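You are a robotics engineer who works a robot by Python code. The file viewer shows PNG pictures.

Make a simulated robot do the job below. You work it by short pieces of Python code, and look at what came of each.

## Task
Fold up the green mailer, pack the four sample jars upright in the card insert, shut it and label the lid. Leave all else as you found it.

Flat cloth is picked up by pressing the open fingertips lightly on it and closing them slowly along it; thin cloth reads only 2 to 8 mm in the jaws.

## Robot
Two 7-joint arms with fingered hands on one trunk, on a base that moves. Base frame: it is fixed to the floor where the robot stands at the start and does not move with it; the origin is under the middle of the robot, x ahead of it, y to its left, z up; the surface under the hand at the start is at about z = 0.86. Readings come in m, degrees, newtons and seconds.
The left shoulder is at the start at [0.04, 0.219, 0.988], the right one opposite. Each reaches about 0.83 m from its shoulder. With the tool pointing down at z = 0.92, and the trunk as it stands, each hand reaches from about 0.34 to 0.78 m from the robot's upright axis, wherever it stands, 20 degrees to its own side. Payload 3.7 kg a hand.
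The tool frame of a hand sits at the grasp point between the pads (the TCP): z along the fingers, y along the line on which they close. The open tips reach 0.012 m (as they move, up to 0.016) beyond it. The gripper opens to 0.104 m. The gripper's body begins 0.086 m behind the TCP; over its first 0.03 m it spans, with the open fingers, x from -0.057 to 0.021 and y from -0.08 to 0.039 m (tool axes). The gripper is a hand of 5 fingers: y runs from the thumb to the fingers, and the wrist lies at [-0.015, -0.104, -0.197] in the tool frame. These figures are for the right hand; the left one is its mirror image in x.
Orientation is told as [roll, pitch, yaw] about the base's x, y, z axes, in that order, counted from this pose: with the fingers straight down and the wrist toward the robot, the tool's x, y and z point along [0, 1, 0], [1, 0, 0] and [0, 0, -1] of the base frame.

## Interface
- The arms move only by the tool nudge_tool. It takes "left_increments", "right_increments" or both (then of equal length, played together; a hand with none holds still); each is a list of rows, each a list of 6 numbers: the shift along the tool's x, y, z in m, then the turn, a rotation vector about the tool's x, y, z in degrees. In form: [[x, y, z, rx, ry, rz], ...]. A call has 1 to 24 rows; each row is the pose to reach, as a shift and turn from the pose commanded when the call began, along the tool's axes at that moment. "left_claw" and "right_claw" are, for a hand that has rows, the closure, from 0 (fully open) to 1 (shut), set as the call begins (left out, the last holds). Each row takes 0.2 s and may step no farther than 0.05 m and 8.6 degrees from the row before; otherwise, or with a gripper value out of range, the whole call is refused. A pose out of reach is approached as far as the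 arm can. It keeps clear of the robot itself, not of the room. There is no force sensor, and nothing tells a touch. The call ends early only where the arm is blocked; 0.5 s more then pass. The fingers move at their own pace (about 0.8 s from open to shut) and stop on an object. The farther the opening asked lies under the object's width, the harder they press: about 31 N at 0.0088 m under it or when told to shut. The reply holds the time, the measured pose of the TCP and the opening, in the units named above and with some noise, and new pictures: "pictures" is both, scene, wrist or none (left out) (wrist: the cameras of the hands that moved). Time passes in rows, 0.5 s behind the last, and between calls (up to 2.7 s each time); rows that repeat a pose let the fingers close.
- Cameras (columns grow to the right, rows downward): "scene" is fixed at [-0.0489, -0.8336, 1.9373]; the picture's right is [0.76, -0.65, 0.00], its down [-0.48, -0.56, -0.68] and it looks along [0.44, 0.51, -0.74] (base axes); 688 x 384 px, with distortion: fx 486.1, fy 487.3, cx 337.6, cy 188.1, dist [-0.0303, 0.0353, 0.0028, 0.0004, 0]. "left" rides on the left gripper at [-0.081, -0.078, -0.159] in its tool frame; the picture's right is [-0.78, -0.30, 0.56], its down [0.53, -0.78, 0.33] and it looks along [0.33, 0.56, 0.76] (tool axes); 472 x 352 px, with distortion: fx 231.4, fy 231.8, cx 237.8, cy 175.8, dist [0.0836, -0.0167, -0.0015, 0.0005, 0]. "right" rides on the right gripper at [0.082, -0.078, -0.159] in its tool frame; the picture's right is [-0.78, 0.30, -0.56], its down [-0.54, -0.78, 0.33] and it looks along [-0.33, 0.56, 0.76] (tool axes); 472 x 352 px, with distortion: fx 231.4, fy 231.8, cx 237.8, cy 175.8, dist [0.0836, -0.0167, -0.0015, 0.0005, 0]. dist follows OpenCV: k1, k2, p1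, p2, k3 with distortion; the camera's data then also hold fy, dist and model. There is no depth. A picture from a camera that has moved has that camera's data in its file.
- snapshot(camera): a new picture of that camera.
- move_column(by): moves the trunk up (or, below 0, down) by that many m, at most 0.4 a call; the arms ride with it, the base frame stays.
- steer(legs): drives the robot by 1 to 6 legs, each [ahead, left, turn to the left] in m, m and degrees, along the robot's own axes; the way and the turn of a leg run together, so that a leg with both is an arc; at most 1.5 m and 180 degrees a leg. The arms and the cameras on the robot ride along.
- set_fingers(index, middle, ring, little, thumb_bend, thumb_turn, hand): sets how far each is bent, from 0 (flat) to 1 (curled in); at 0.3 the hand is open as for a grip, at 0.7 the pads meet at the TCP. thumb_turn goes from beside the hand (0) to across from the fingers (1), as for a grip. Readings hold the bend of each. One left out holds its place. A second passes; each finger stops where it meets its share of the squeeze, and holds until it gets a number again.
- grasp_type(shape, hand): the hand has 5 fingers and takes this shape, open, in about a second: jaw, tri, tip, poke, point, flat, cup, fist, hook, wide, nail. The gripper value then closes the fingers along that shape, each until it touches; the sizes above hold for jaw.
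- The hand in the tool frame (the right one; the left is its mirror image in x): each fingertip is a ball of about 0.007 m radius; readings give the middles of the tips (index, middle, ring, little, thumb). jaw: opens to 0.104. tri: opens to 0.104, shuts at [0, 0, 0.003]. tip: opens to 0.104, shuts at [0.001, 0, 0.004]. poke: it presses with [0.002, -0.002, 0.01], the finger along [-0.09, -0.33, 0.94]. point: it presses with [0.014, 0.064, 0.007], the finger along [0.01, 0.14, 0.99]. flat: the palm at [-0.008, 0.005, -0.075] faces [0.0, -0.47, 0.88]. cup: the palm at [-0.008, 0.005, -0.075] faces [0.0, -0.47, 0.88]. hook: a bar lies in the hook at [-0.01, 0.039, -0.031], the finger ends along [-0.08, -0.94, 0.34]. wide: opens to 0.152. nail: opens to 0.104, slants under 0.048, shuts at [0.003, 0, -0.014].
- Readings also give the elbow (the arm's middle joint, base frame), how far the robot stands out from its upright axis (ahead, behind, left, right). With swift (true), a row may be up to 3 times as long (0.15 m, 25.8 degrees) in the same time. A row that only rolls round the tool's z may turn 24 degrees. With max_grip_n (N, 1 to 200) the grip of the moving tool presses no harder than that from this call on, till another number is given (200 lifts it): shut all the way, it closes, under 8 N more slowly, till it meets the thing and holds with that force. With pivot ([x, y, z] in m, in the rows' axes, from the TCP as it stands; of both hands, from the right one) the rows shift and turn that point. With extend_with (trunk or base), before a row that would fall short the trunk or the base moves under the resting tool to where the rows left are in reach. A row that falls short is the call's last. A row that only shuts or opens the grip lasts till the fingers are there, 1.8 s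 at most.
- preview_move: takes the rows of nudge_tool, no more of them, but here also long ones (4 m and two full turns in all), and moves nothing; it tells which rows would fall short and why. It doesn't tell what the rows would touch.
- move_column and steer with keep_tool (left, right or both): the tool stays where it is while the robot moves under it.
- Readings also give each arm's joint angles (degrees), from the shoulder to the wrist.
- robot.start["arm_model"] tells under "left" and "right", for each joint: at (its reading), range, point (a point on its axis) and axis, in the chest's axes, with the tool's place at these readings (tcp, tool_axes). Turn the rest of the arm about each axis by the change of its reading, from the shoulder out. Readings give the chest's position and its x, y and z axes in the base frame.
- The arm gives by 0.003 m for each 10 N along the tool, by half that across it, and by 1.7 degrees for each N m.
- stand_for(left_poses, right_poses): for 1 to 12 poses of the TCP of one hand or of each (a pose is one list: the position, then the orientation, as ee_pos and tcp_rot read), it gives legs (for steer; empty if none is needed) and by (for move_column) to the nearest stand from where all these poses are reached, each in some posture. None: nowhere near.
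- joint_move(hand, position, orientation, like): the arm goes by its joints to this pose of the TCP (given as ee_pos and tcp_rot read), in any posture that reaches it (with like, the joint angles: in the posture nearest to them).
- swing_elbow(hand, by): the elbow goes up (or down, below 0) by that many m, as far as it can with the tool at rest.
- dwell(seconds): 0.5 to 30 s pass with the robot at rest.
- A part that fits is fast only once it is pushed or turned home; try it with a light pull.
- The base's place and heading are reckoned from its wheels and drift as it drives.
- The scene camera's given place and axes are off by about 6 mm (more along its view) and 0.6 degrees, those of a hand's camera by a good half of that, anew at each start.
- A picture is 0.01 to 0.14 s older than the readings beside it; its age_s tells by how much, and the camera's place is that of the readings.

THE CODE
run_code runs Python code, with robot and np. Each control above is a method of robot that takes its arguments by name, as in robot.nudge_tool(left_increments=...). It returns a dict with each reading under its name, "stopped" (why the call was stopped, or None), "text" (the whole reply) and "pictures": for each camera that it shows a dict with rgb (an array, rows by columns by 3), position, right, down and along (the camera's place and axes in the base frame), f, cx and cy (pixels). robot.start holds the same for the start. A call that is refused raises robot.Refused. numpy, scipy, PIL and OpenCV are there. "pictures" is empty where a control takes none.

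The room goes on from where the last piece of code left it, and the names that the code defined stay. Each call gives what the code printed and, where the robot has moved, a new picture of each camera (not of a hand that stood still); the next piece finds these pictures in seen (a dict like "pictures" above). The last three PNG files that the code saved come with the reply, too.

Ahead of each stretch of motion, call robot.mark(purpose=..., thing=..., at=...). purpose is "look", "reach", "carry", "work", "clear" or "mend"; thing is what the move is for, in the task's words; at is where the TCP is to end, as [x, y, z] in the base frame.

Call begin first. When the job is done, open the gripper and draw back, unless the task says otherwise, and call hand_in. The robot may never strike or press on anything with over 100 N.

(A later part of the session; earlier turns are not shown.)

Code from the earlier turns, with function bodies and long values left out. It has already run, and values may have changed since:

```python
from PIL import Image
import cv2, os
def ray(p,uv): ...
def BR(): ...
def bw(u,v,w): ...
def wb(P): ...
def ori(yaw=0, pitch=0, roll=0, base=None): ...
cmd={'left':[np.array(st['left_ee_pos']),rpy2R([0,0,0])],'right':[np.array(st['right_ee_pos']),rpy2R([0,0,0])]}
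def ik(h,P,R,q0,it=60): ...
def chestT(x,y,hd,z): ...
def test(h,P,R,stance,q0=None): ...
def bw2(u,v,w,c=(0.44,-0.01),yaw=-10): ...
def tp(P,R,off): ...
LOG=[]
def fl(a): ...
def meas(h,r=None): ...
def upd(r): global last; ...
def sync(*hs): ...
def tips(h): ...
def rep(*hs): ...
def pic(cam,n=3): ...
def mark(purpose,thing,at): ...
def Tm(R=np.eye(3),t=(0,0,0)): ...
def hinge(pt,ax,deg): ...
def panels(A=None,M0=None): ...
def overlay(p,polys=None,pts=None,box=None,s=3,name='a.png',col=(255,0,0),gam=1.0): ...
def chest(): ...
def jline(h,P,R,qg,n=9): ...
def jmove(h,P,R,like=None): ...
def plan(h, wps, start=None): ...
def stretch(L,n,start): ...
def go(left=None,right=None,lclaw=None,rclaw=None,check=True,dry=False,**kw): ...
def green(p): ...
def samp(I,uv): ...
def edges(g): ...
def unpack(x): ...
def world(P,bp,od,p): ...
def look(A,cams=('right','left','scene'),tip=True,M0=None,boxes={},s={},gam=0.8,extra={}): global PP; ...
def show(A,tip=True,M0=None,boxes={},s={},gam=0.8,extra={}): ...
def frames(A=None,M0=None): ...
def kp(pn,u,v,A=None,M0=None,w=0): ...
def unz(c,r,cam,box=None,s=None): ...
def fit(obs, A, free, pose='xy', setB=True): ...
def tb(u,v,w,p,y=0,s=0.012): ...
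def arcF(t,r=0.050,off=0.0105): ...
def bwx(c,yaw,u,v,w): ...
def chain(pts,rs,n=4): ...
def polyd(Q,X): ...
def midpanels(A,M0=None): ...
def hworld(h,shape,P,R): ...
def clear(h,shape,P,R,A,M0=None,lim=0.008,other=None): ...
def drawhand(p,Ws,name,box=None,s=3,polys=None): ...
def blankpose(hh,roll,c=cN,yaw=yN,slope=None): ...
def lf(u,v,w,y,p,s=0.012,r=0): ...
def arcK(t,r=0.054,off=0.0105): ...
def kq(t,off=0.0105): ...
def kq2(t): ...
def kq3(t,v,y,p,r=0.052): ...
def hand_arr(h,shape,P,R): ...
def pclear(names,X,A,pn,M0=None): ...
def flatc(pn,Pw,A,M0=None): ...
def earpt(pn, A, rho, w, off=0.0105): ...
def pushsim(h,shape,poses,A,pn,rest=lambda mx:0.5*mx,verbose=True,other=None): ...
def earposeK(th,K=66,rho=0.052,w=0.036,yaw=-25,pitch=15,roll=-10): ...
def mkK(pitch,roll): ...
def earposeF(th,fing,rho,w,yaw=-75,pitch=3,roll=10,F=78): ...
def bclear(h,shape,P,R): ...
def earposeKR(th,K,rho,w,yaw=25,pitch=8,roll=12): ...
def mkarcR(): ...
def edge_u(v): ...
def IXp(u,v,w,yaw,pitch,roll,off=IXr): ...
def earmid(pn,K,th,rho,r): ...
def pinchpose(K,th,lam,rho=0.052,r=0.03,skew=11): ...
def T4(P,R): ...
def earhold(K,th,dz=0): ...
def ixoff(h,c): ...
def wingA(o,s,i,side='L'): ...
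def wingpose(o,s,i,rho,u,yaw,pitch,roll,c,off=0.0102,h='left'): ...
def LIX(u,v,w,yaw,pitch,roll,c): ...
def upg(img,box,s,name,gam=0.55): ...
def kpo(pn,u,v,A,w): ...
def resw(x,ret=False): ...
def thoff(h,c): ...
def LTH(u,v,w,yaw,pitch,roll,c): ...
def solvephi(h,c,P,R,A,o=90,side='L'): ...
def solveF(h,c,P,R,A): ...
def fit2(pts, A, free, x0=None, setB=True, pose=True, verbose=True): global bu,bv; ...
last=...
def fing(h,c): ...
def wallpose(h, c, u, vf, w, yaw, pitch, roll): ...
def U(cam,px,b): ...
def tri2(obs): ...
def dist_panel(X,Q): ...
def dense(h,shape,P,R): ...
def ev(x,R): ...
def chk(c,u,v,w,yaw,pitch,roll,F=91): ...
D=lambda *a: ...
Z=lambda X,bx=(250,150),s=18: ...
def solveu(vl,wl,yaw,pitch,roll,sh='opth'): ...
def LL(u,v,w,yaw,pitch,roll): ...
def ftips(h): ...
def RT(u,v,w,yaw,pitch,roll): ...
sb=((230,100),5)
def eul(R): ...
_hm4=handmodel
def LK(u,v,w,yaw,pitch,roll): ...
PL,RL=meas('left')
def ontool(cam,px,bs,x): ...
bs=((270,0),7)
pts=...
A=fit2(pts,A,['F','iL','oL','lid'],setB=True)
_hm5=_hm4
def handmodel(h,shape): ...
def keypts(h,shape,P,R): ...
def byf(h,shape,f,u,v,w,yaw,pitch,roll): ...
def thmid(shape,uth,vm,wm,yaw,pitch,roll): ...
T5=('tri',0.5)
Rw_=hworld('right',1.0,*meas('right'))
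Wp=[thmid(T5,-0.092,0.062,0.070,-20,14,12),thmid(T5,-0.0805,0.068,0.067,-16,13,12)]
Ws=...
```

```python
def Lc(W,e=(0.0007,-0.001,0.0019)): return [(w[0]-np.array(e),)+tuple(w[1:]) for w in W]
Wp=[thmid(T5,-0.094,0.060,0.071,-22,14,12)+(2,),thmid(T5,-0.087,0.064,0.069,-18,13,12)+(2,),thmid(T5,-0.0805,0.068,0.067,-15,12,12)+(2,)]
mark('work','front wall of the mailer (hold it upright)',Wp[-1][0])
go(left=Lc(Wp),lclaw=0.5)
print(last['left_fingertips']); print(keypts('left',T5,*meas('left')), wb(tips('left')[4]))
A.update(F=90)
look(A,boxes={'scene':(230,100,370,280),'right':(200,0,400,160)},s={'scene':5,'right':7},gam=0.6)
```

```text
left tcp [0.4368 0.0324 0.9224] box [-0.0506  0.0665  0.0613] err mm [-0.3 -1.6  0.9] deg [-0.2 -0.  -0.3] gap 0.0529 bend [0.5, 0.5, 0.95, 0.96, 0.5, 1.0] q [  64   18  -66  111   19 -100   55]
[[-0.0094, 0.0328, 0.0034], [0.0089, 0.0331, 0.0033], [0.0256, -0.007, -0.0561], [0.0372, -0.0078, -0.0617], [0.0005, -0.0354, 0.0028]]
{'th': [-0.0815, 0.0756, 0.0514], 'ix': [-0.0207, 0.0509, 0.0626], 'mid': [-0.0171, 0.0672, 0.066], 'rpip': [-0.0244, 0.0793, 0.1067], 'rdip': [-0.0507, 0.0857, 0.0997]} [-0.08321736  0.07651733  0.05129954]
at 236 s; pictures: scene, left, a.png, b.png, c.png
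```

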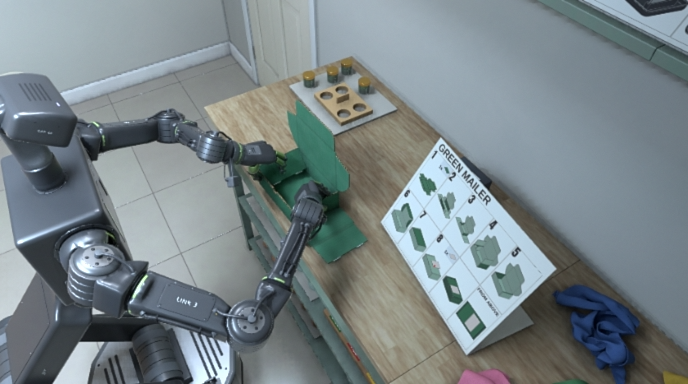

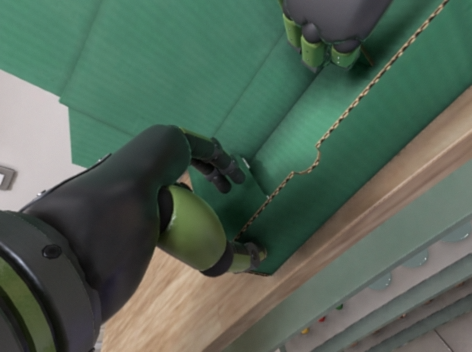

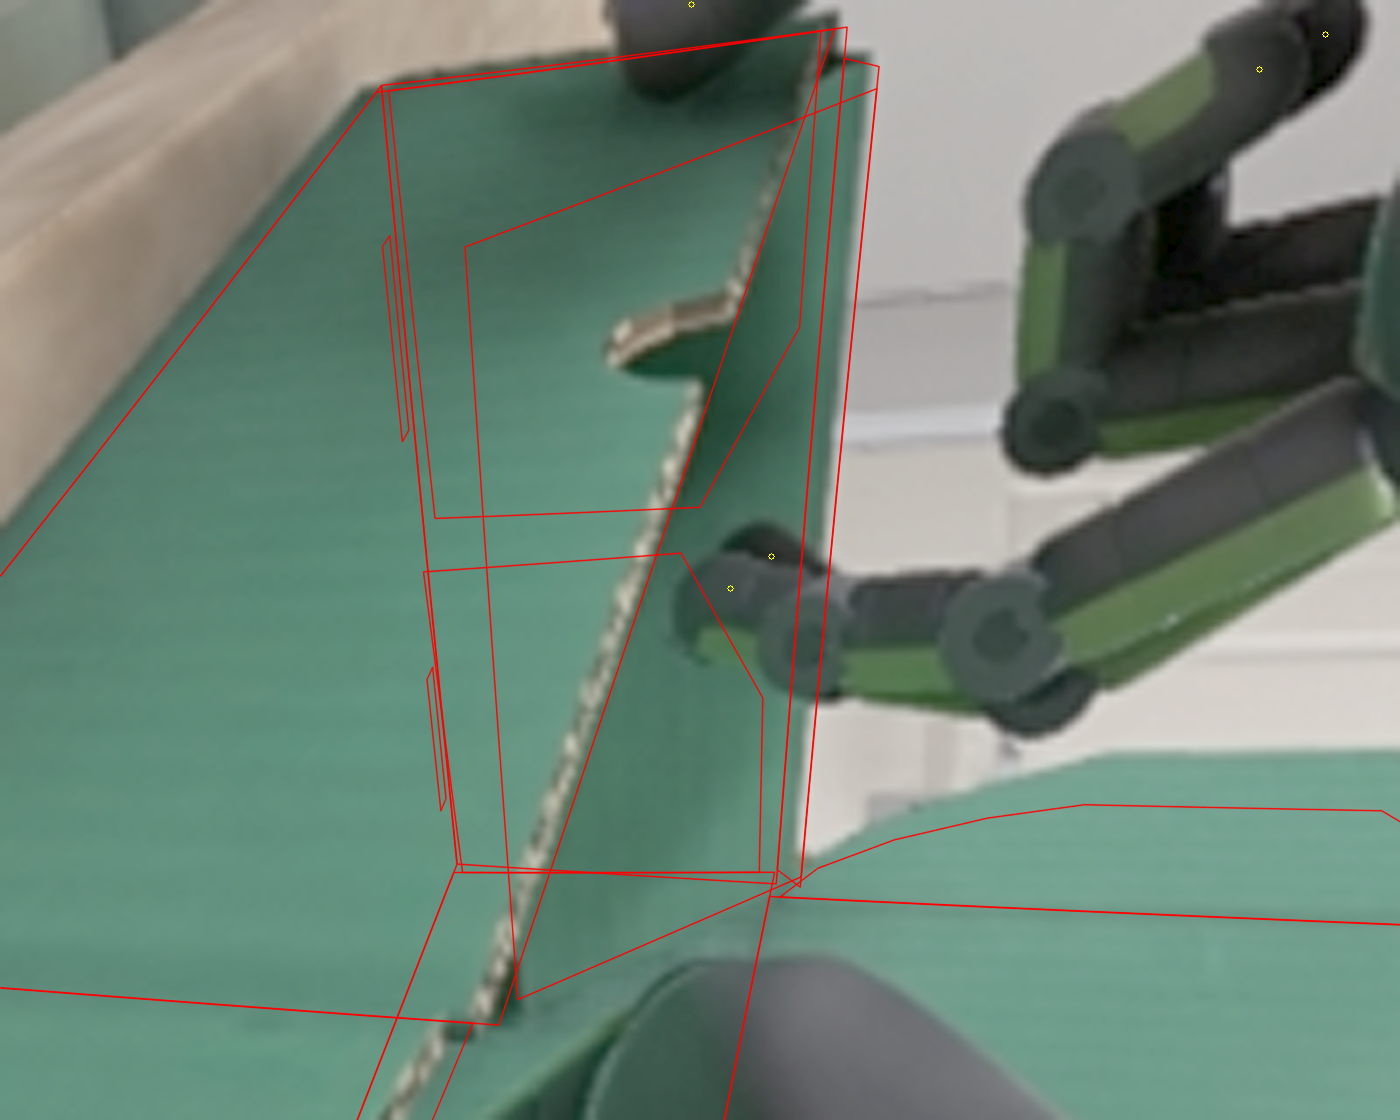

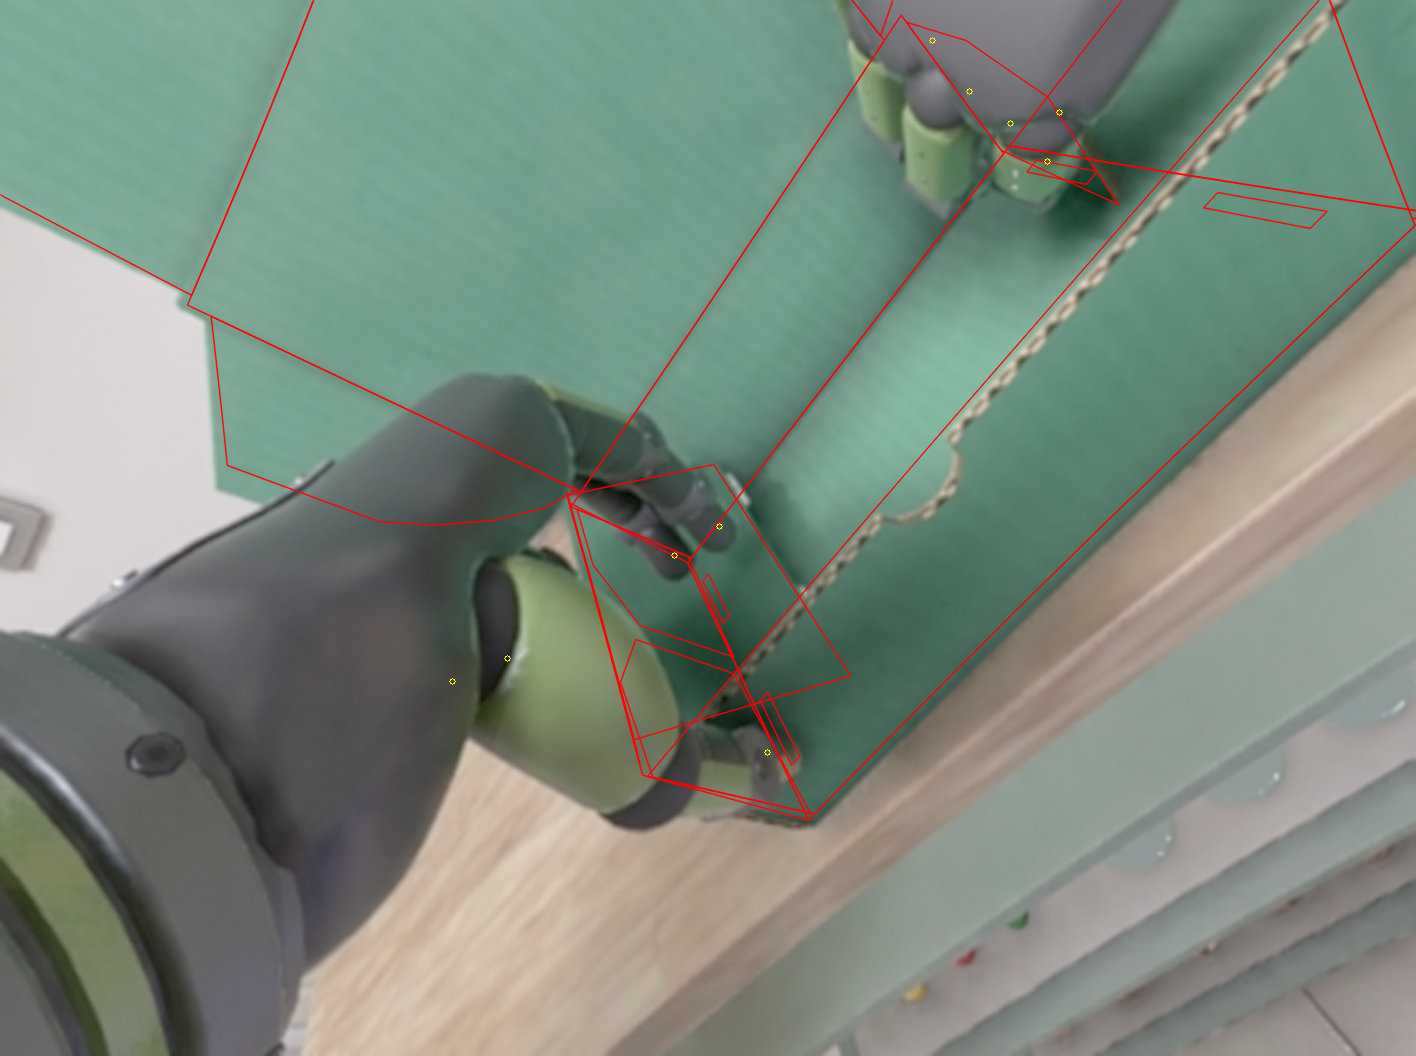

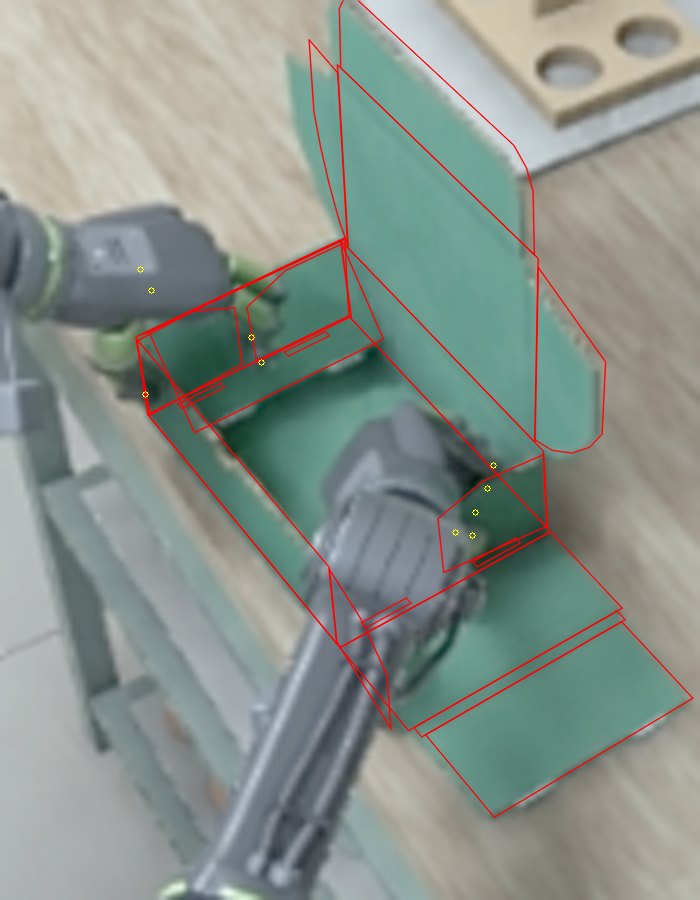

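```python
bs=((200,0),7)
p1=[('right','F',-0.1383,0.011,-0.0015,(735,305),bs),('right','F',-0.1383,-0.011,-0.0015,(697,385),bs),('right','F',-0.1383,-0.1046,-0.0015,(480,1020),bs)]
p2=[('left','F',-0.1383,0.011,-0.0015,(878,520)),('left','F',-0.1383,-0.011,-0.0015,(955,437))]
for p_ in (p1[:2],p1[2:],p2): fit2(p_,A,['F'],setB=False,pose=False)
upg(PP['right']['rgb'],(290,0,340,30),24,'a.png',0.5)
upg(PP['left']['rgb'],(200,230,290,290),12,'b.png',0.5)
```

```text
d [0. 0.] 0.0 {'F': np.float64(90.1)} res [1.  1.6] B [ 0.4813 -0.0384  0.8611] -5.14
d [0. 0.] 0.0 {'F': np.float64(90.9)} res [2.6] B [ 0.4813 -0.0384  0.8611] -5.14
d [0. 0.] 0.0 {'F': np.float64(88.3)} res [0.7 3. ] B [ 0.4813 -0.0384  0.8611] -5.14
at 236 s; pictures: a.png, b.png
```

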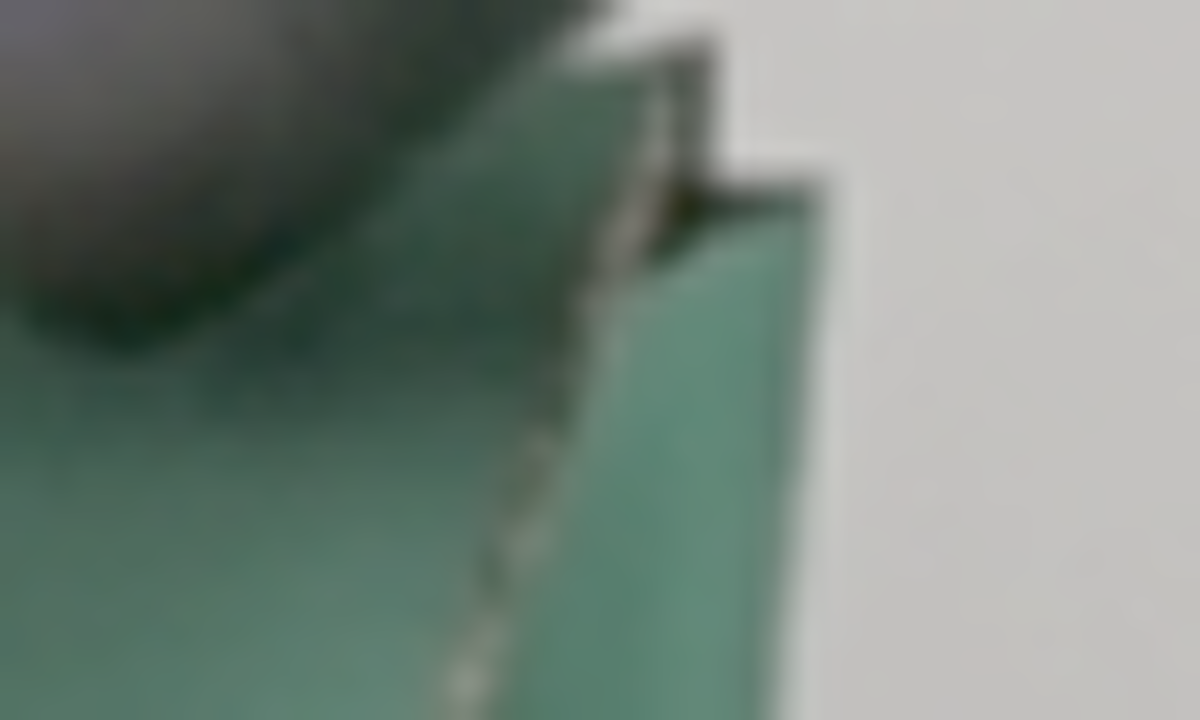

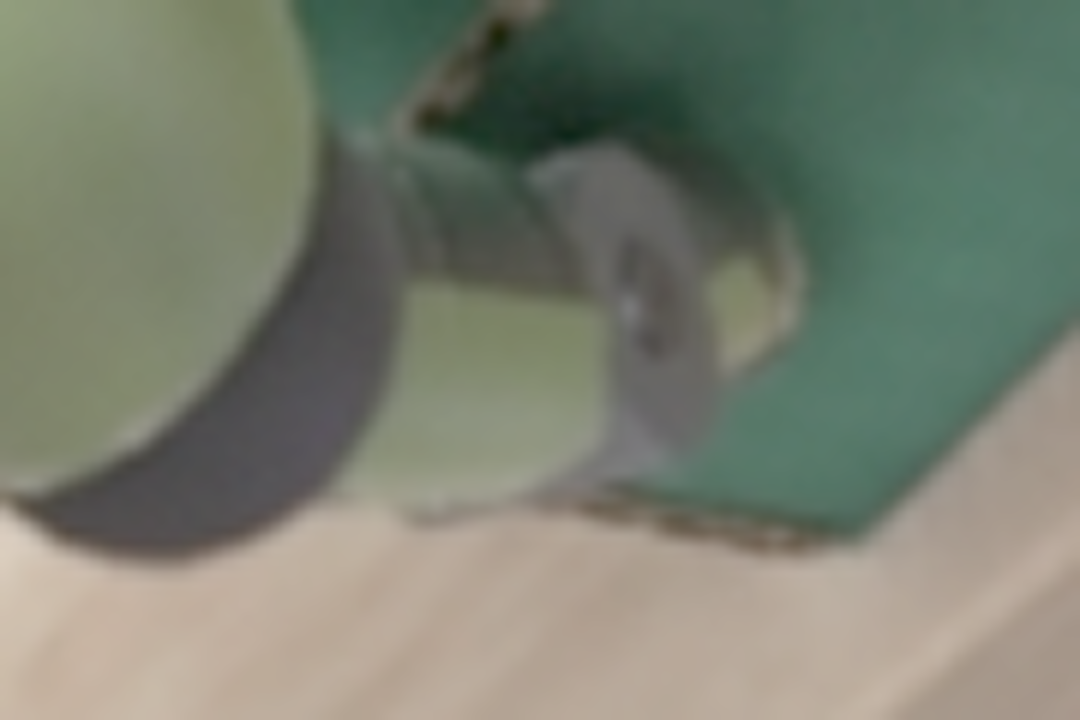

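```python
PL,RL=meas('left')
for n,px,x in (('ixtip',(722,600),-0.009),('rpip',(1050,422),0.027),('rdip',(1085,188),0.026),('rtip',(1255,65),0.0255)):
    print(n,ontool('right',px,bs,x))
Ws=[thmid(T5,-0.0795,0.0745,0.059,-13,8,13)+(2,),thmid(T5,-0.0795,0.0835,0.051,-10,3,14)+(2,),thmid(T5,-0.0795,0.0945,0.046,-8,-1,14)+(3,)]
for P,R,_ in Ws:
    ph=solvephi('left',T5,P,R,A); A3=dict(A,F=90,oL=90,sL=45,iL=min(135,max(91,ph[0]-45)))
    print(keypts('left',T5,P,R),ph[:2],clear('left',T5,P,R,A3,other=Rw_,lim=0.005)[:6])
mark('work','left inner wall of the mailer',Ws[-1][0])
go(left=Lc(Ws))
print(last['left_fingertips']); print(keypts('left',T5,*meas('left')))
A.update(F=91,oL=90,sL=45,iL=135)
look(A,boxes={'scene':(230,100,370,280),'right':(200,0,400,160)},s={'scene':5,'right':7},gam=0.6)
```

```text
ixtip (array([-0.009 ,  0.0343,  0.005 ]), np.float64(0.26964034336196974))
rpip (array([ 0.027 ,  0.0268, -0.0318]), np.float64(0.2926787602068603))
rdip (array([ 0.026 , -0.0005, -0.0369]), np.float64(0.2878440240757548))
rtip (array([ 0.0255, -0.0076, -0.0557]), np.float64(0.2842933802202811))
{'th': [-0.0795, 0.0806, 0.0488], 'ix': [-0.0172, 0.0582, 0.0552], 'mid': [-0.014, 0.0745, 0.059], 'rpip': [-0.0191, 0.0849, 0.1005], 'rdip': [-0.0462, 0.0904, 0.0954]} (136, 'middle11') [(-2, 'thumb15', 'F'), (0, 'middle11', 'iL')]
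{'th': [-0.0795, 0.0863, 0.0464], 'ix': [-0.0158, 0.0672, 0.0469], 'mid': [-0.0131, 0.0835, 0.051], 'rpip': [-0.0153, 0.0922, 0.0931], 'rdip': [-0.0429, 0.0964, 0.0904]} (162, 'middle11') [(-2, 'thumb15', 'F'), (1, 'middle11', 'iL')]
{'th': [-0.0795, 0.095, 0.046], 'ix': [-0.0153, 0.0782, 0.0419], 'mid': [-0.0129, 0.0945, 0.046], 'rpip': [-0.0125, 0.1028, 0.0883], 'rdip': [-0.0404, 0.1059, 0.0875]} (186, 'middle11') [(-2, 'middle11', 'iL'), (-2, 'thumb15', 'F'), (2, 'ring8', 'sL'), (3, 'ring5', 'iL'), (5, 'thumb15', 'eFL')]
left tcp [0.4425 0.0524 0.9094] box [-0.0468  0.087   0.0483] err mm [ 0.4 -3.6  1.9] deg [ 0.1 -0.3 -0.1] gap 0.052 bend [0.5, 0.49, 0.95, 0.96, 0.5, 1.0] q [  66   15  -62  100   28 -108   52]
[[-0.0094, 0.0328, 0.0034], [0.0083, 0.0341, 0.0038], [0.0256, -0.007, -0.0561], [0.0372, -0.0078, -0.0617], [0.0005, -0.0344, 0.0027]]
{'th': [-0.0799, 0.0924, 0.0458], 'ix': [-0.0156, 0.0755, 0.042], 'mid': [-0.0133, 0.0918, 0.0462], 'rpip': [-0.0131, 0.1, 0.0884], 'rdip': [-0.0409, 0.1032, 0.0876]}
at 238 s; pictures: scene, left, a.png, b.png, c.png
```

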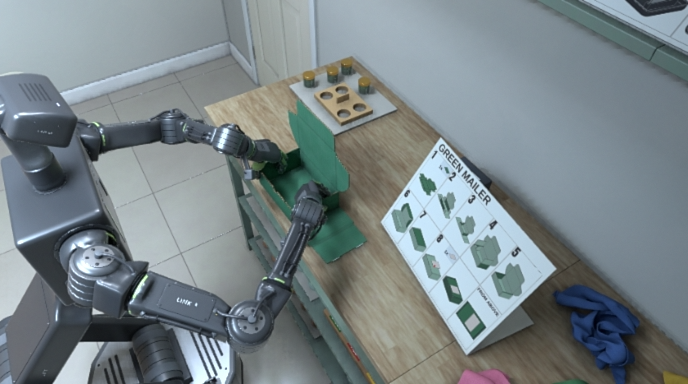

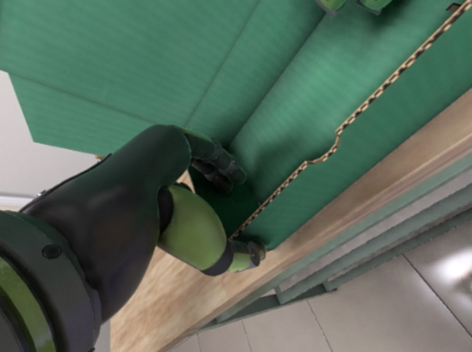

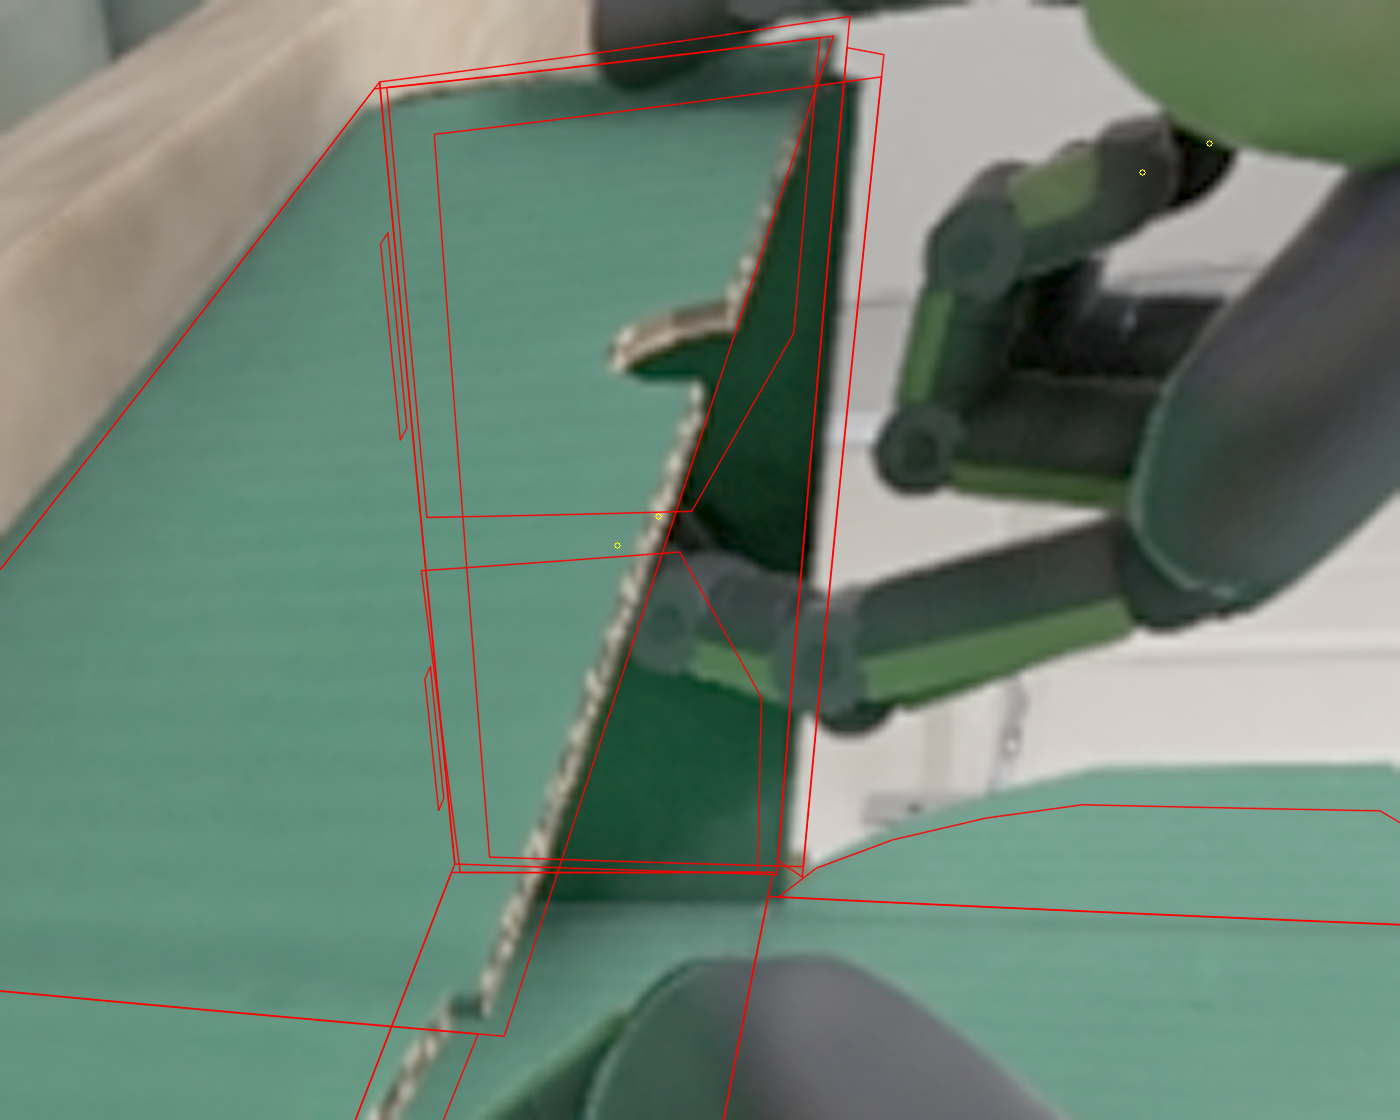

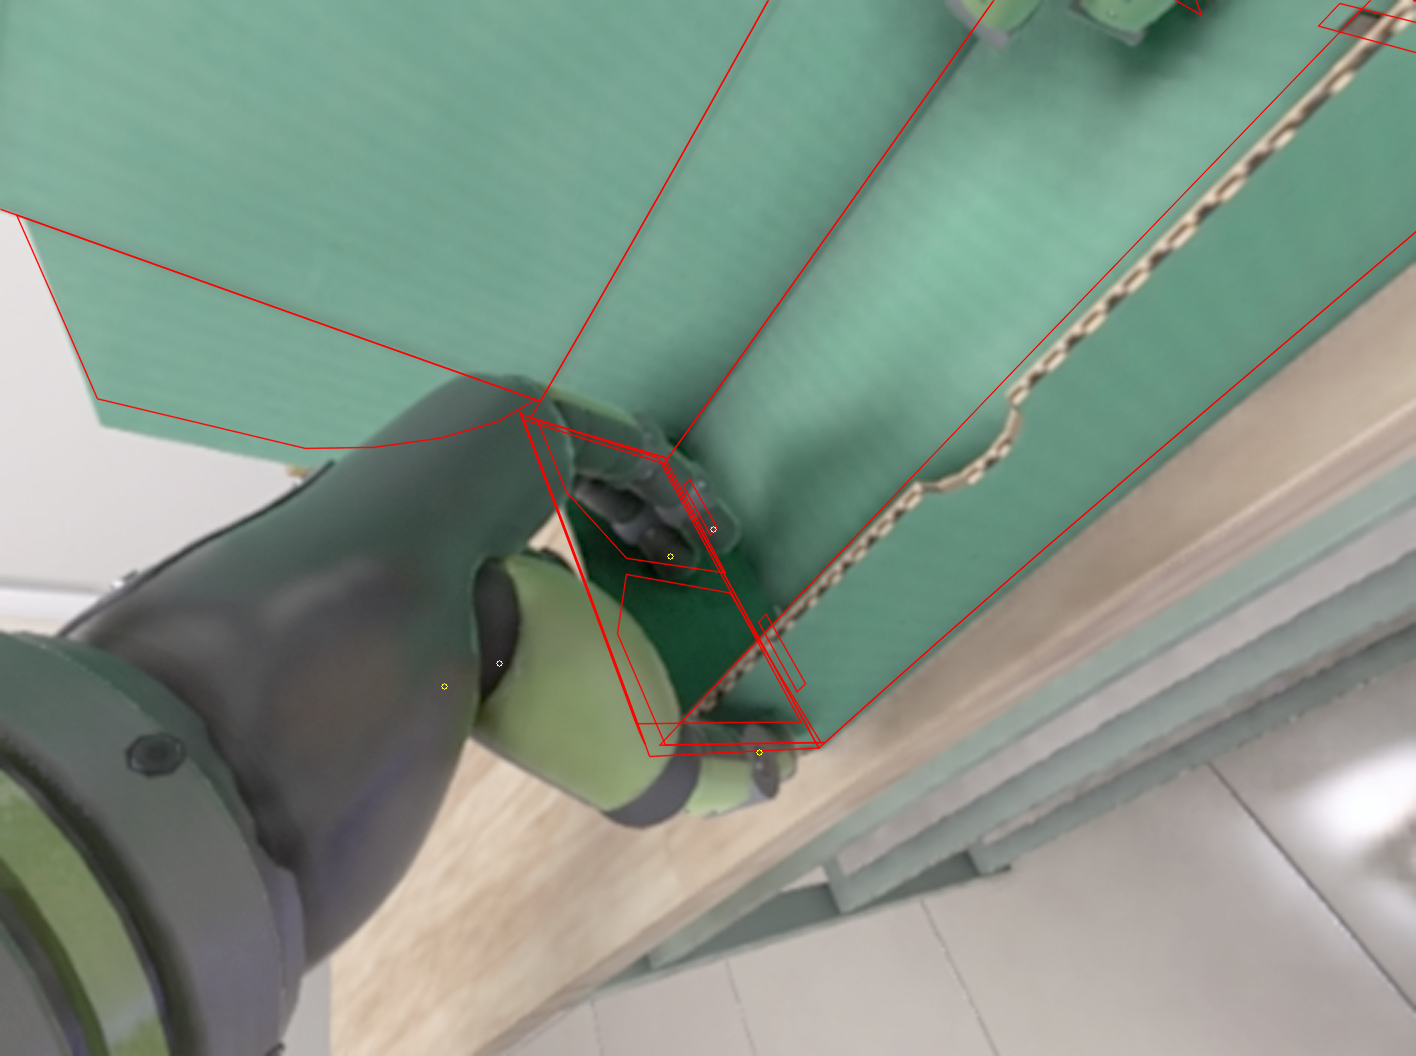

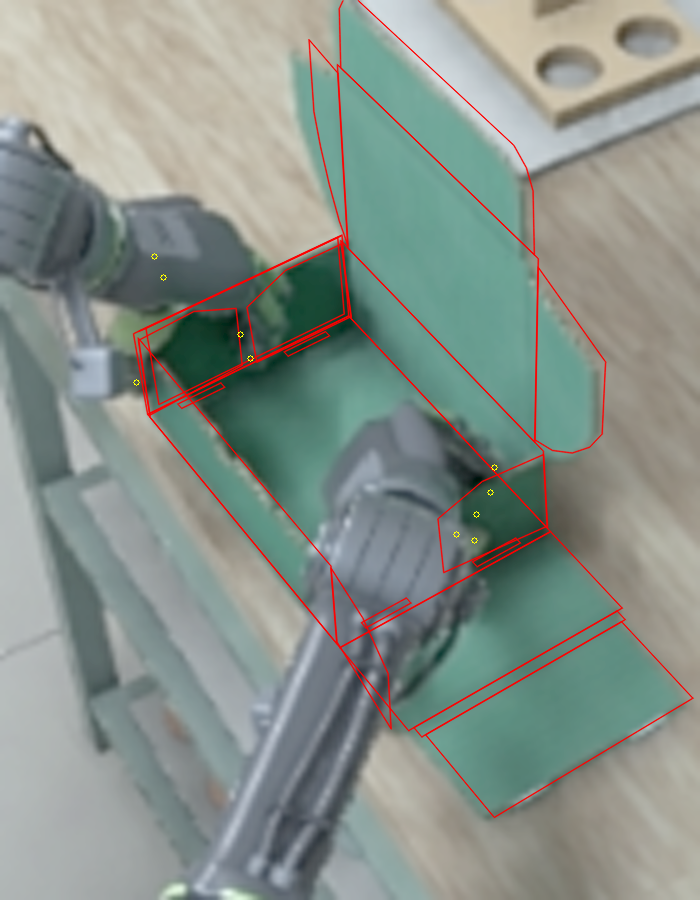

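```python
P,R=cmd['left']
Pp=P+D(0.0015,-0.0007,-0.021)
mark('work','left inner wall of the mailer (press its top down)',Pp)
go(left=[(P+D(0.0008,-0.0007,-0.010),R,1),(Pp,R,3)])
print(last['left_fingertips']); print(keypts('left',T5,*meas('left')))
A.update(F=91,oL=90,sL=90,iL=90)
look(A,boxes={'scene':(230,100,370,280),'right':(200,0,400,160)},s={'scene':5,'right':7},gam=0.6)
```

```text
left tcp [0.4445 0.0504 0.9014] box [-0.0446  0.0851  0.0403] err mm [ 1.1 -4.7 14.9] deg [ 0.5 -1.7 -0.1] gap 0.0522 bend [0.5, 0.51, 0.95, 0.96, 0.49, 1.0] q [  64   15  -63  100   25 -107   52]
[[-0.0094, 0.0328, 0.0034], [0.0086, 0.0323, 0.0035], [0.0256, -0.007, -0.0561], [0.0372, -0.0078, -0.0617], [0.0008, -0.0348, 0.0027]]
{'th': [-0.0776, 0.0906, 0.037], 'ix': [-0.0133, 0.0737, 0.0347], 'mid': [-0.0111, 0.09, 0.039], 'rpip': [-0.0119, 0.0979, 0.0813], 'rdip': [-0.0397, 0.1011, 0.0798]}
at 240 s; pictures: scene, left, a.png, b.png, c.png
```

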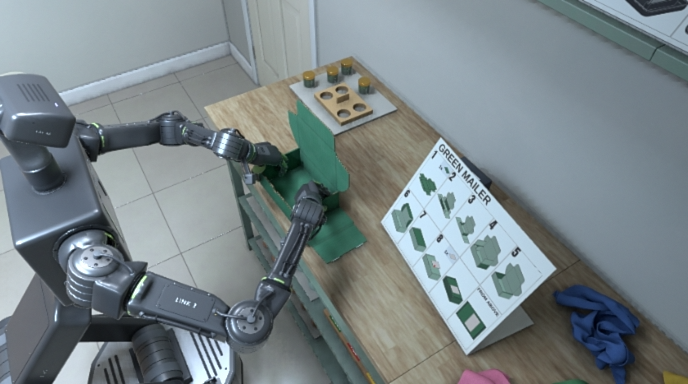

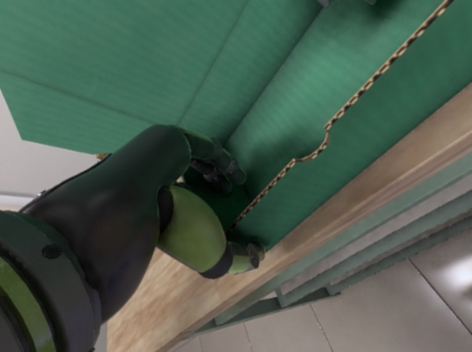

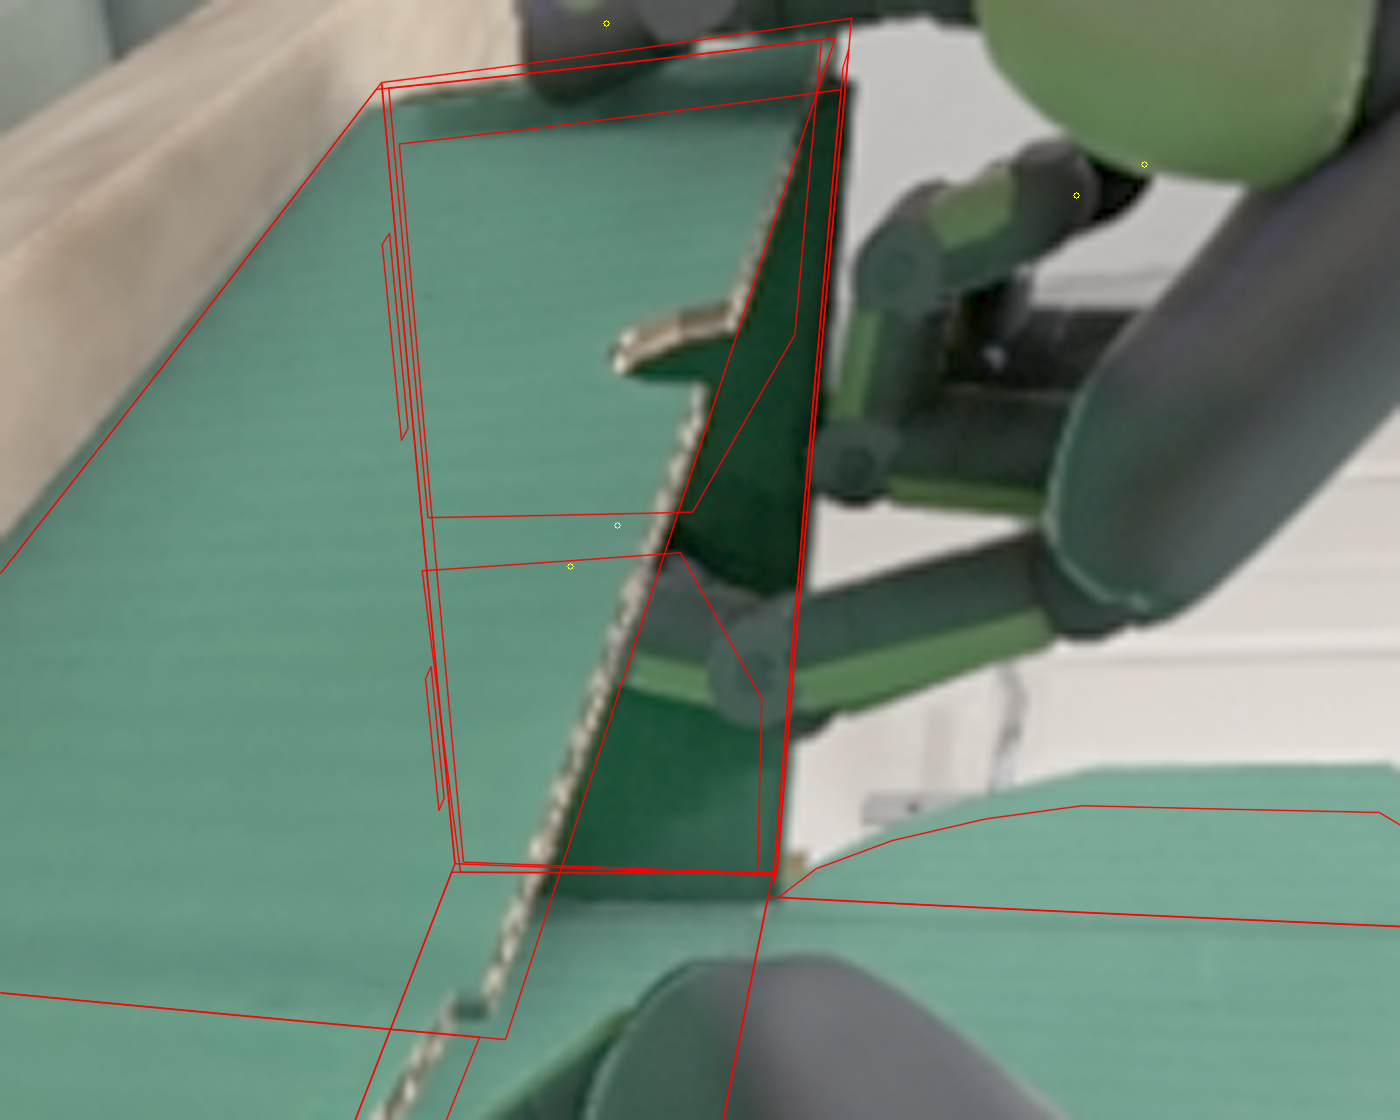

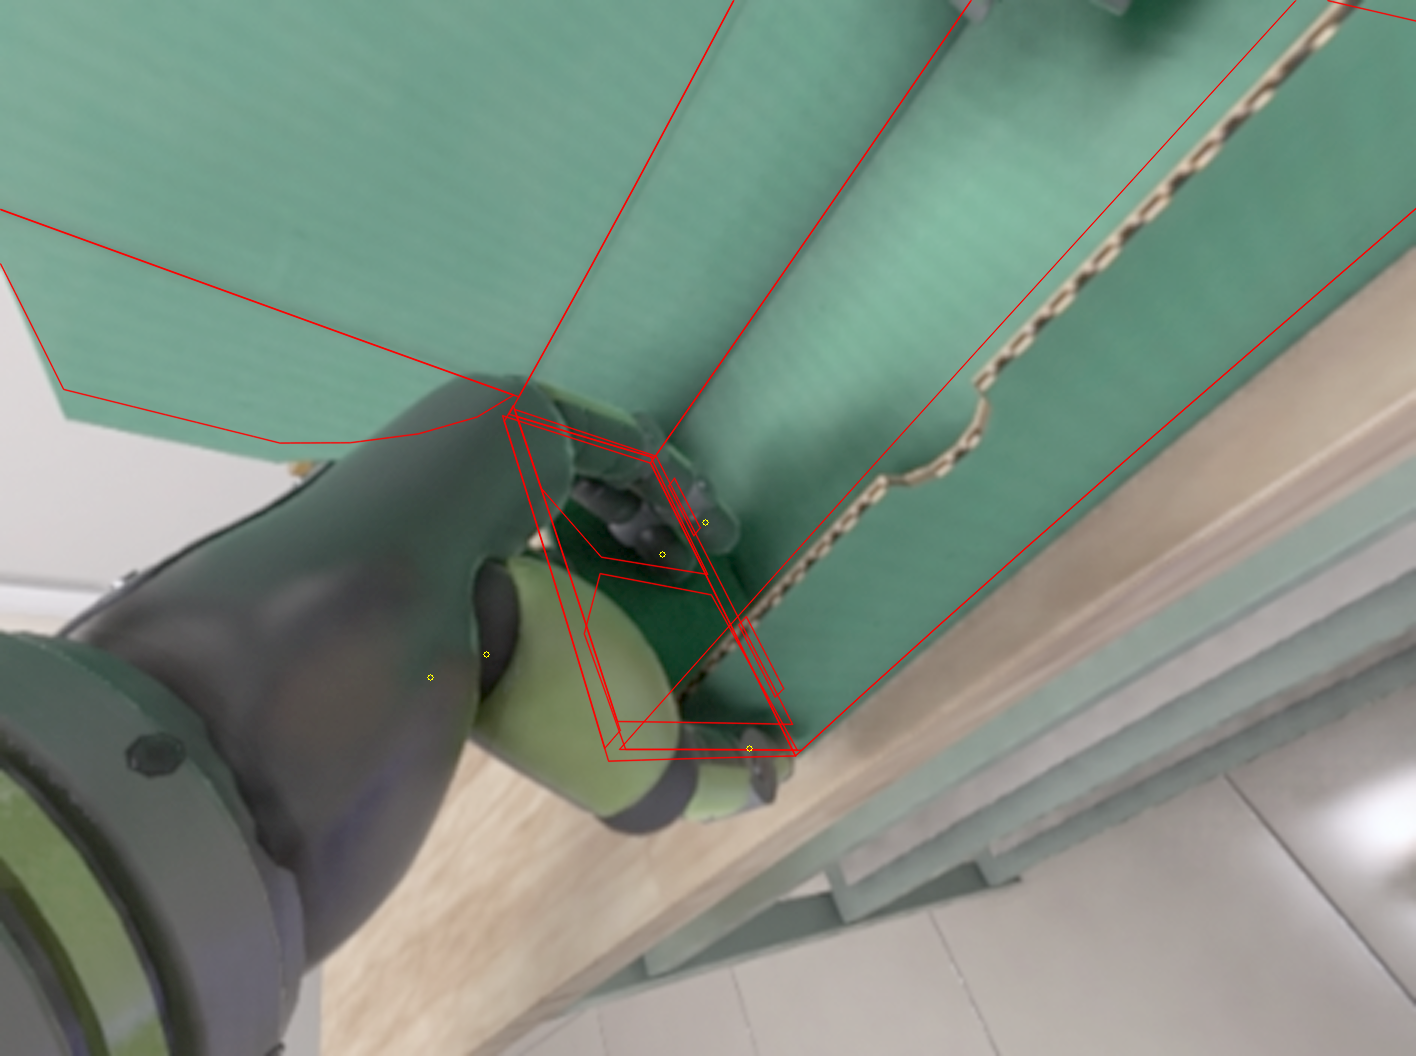

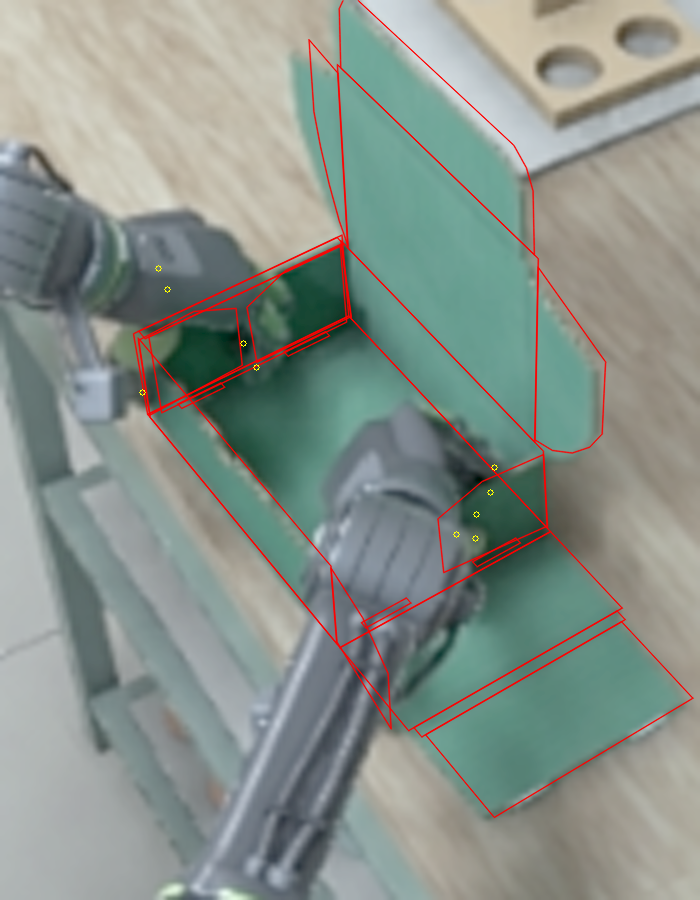

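```python
Ls=[p for p in LOG if p['cam']=='left'][-2:]
Rs=[p for p in LOG if p['cam']=='right'][-3:]
Ss=[p for p in LOG if p['cam']=='scene'][-2:]
def side(ps,box,s,name,gam=0.5):
    o=[cv2.resize((255*(p['rgb'][box[1]:box[3],box[0]:box[2]].astype(float)/255)**gam).astype(np.uint8),None,fx=s,fy=s,interpolation=cv2.INTER_CUBIC) for p in ps]
    Image.fromarray(np.hstack(o)).save(name)
side(Ls,(215,160,285,250),11,'a.png',0.45)
side(Rs,(305,0,335,40),17,'b.png',0.6)
side(Ss,(250,140,310,190),12,'c.png',0.6)
```

```text
at 240 s; pictures: a.png, b.png, c.png
```

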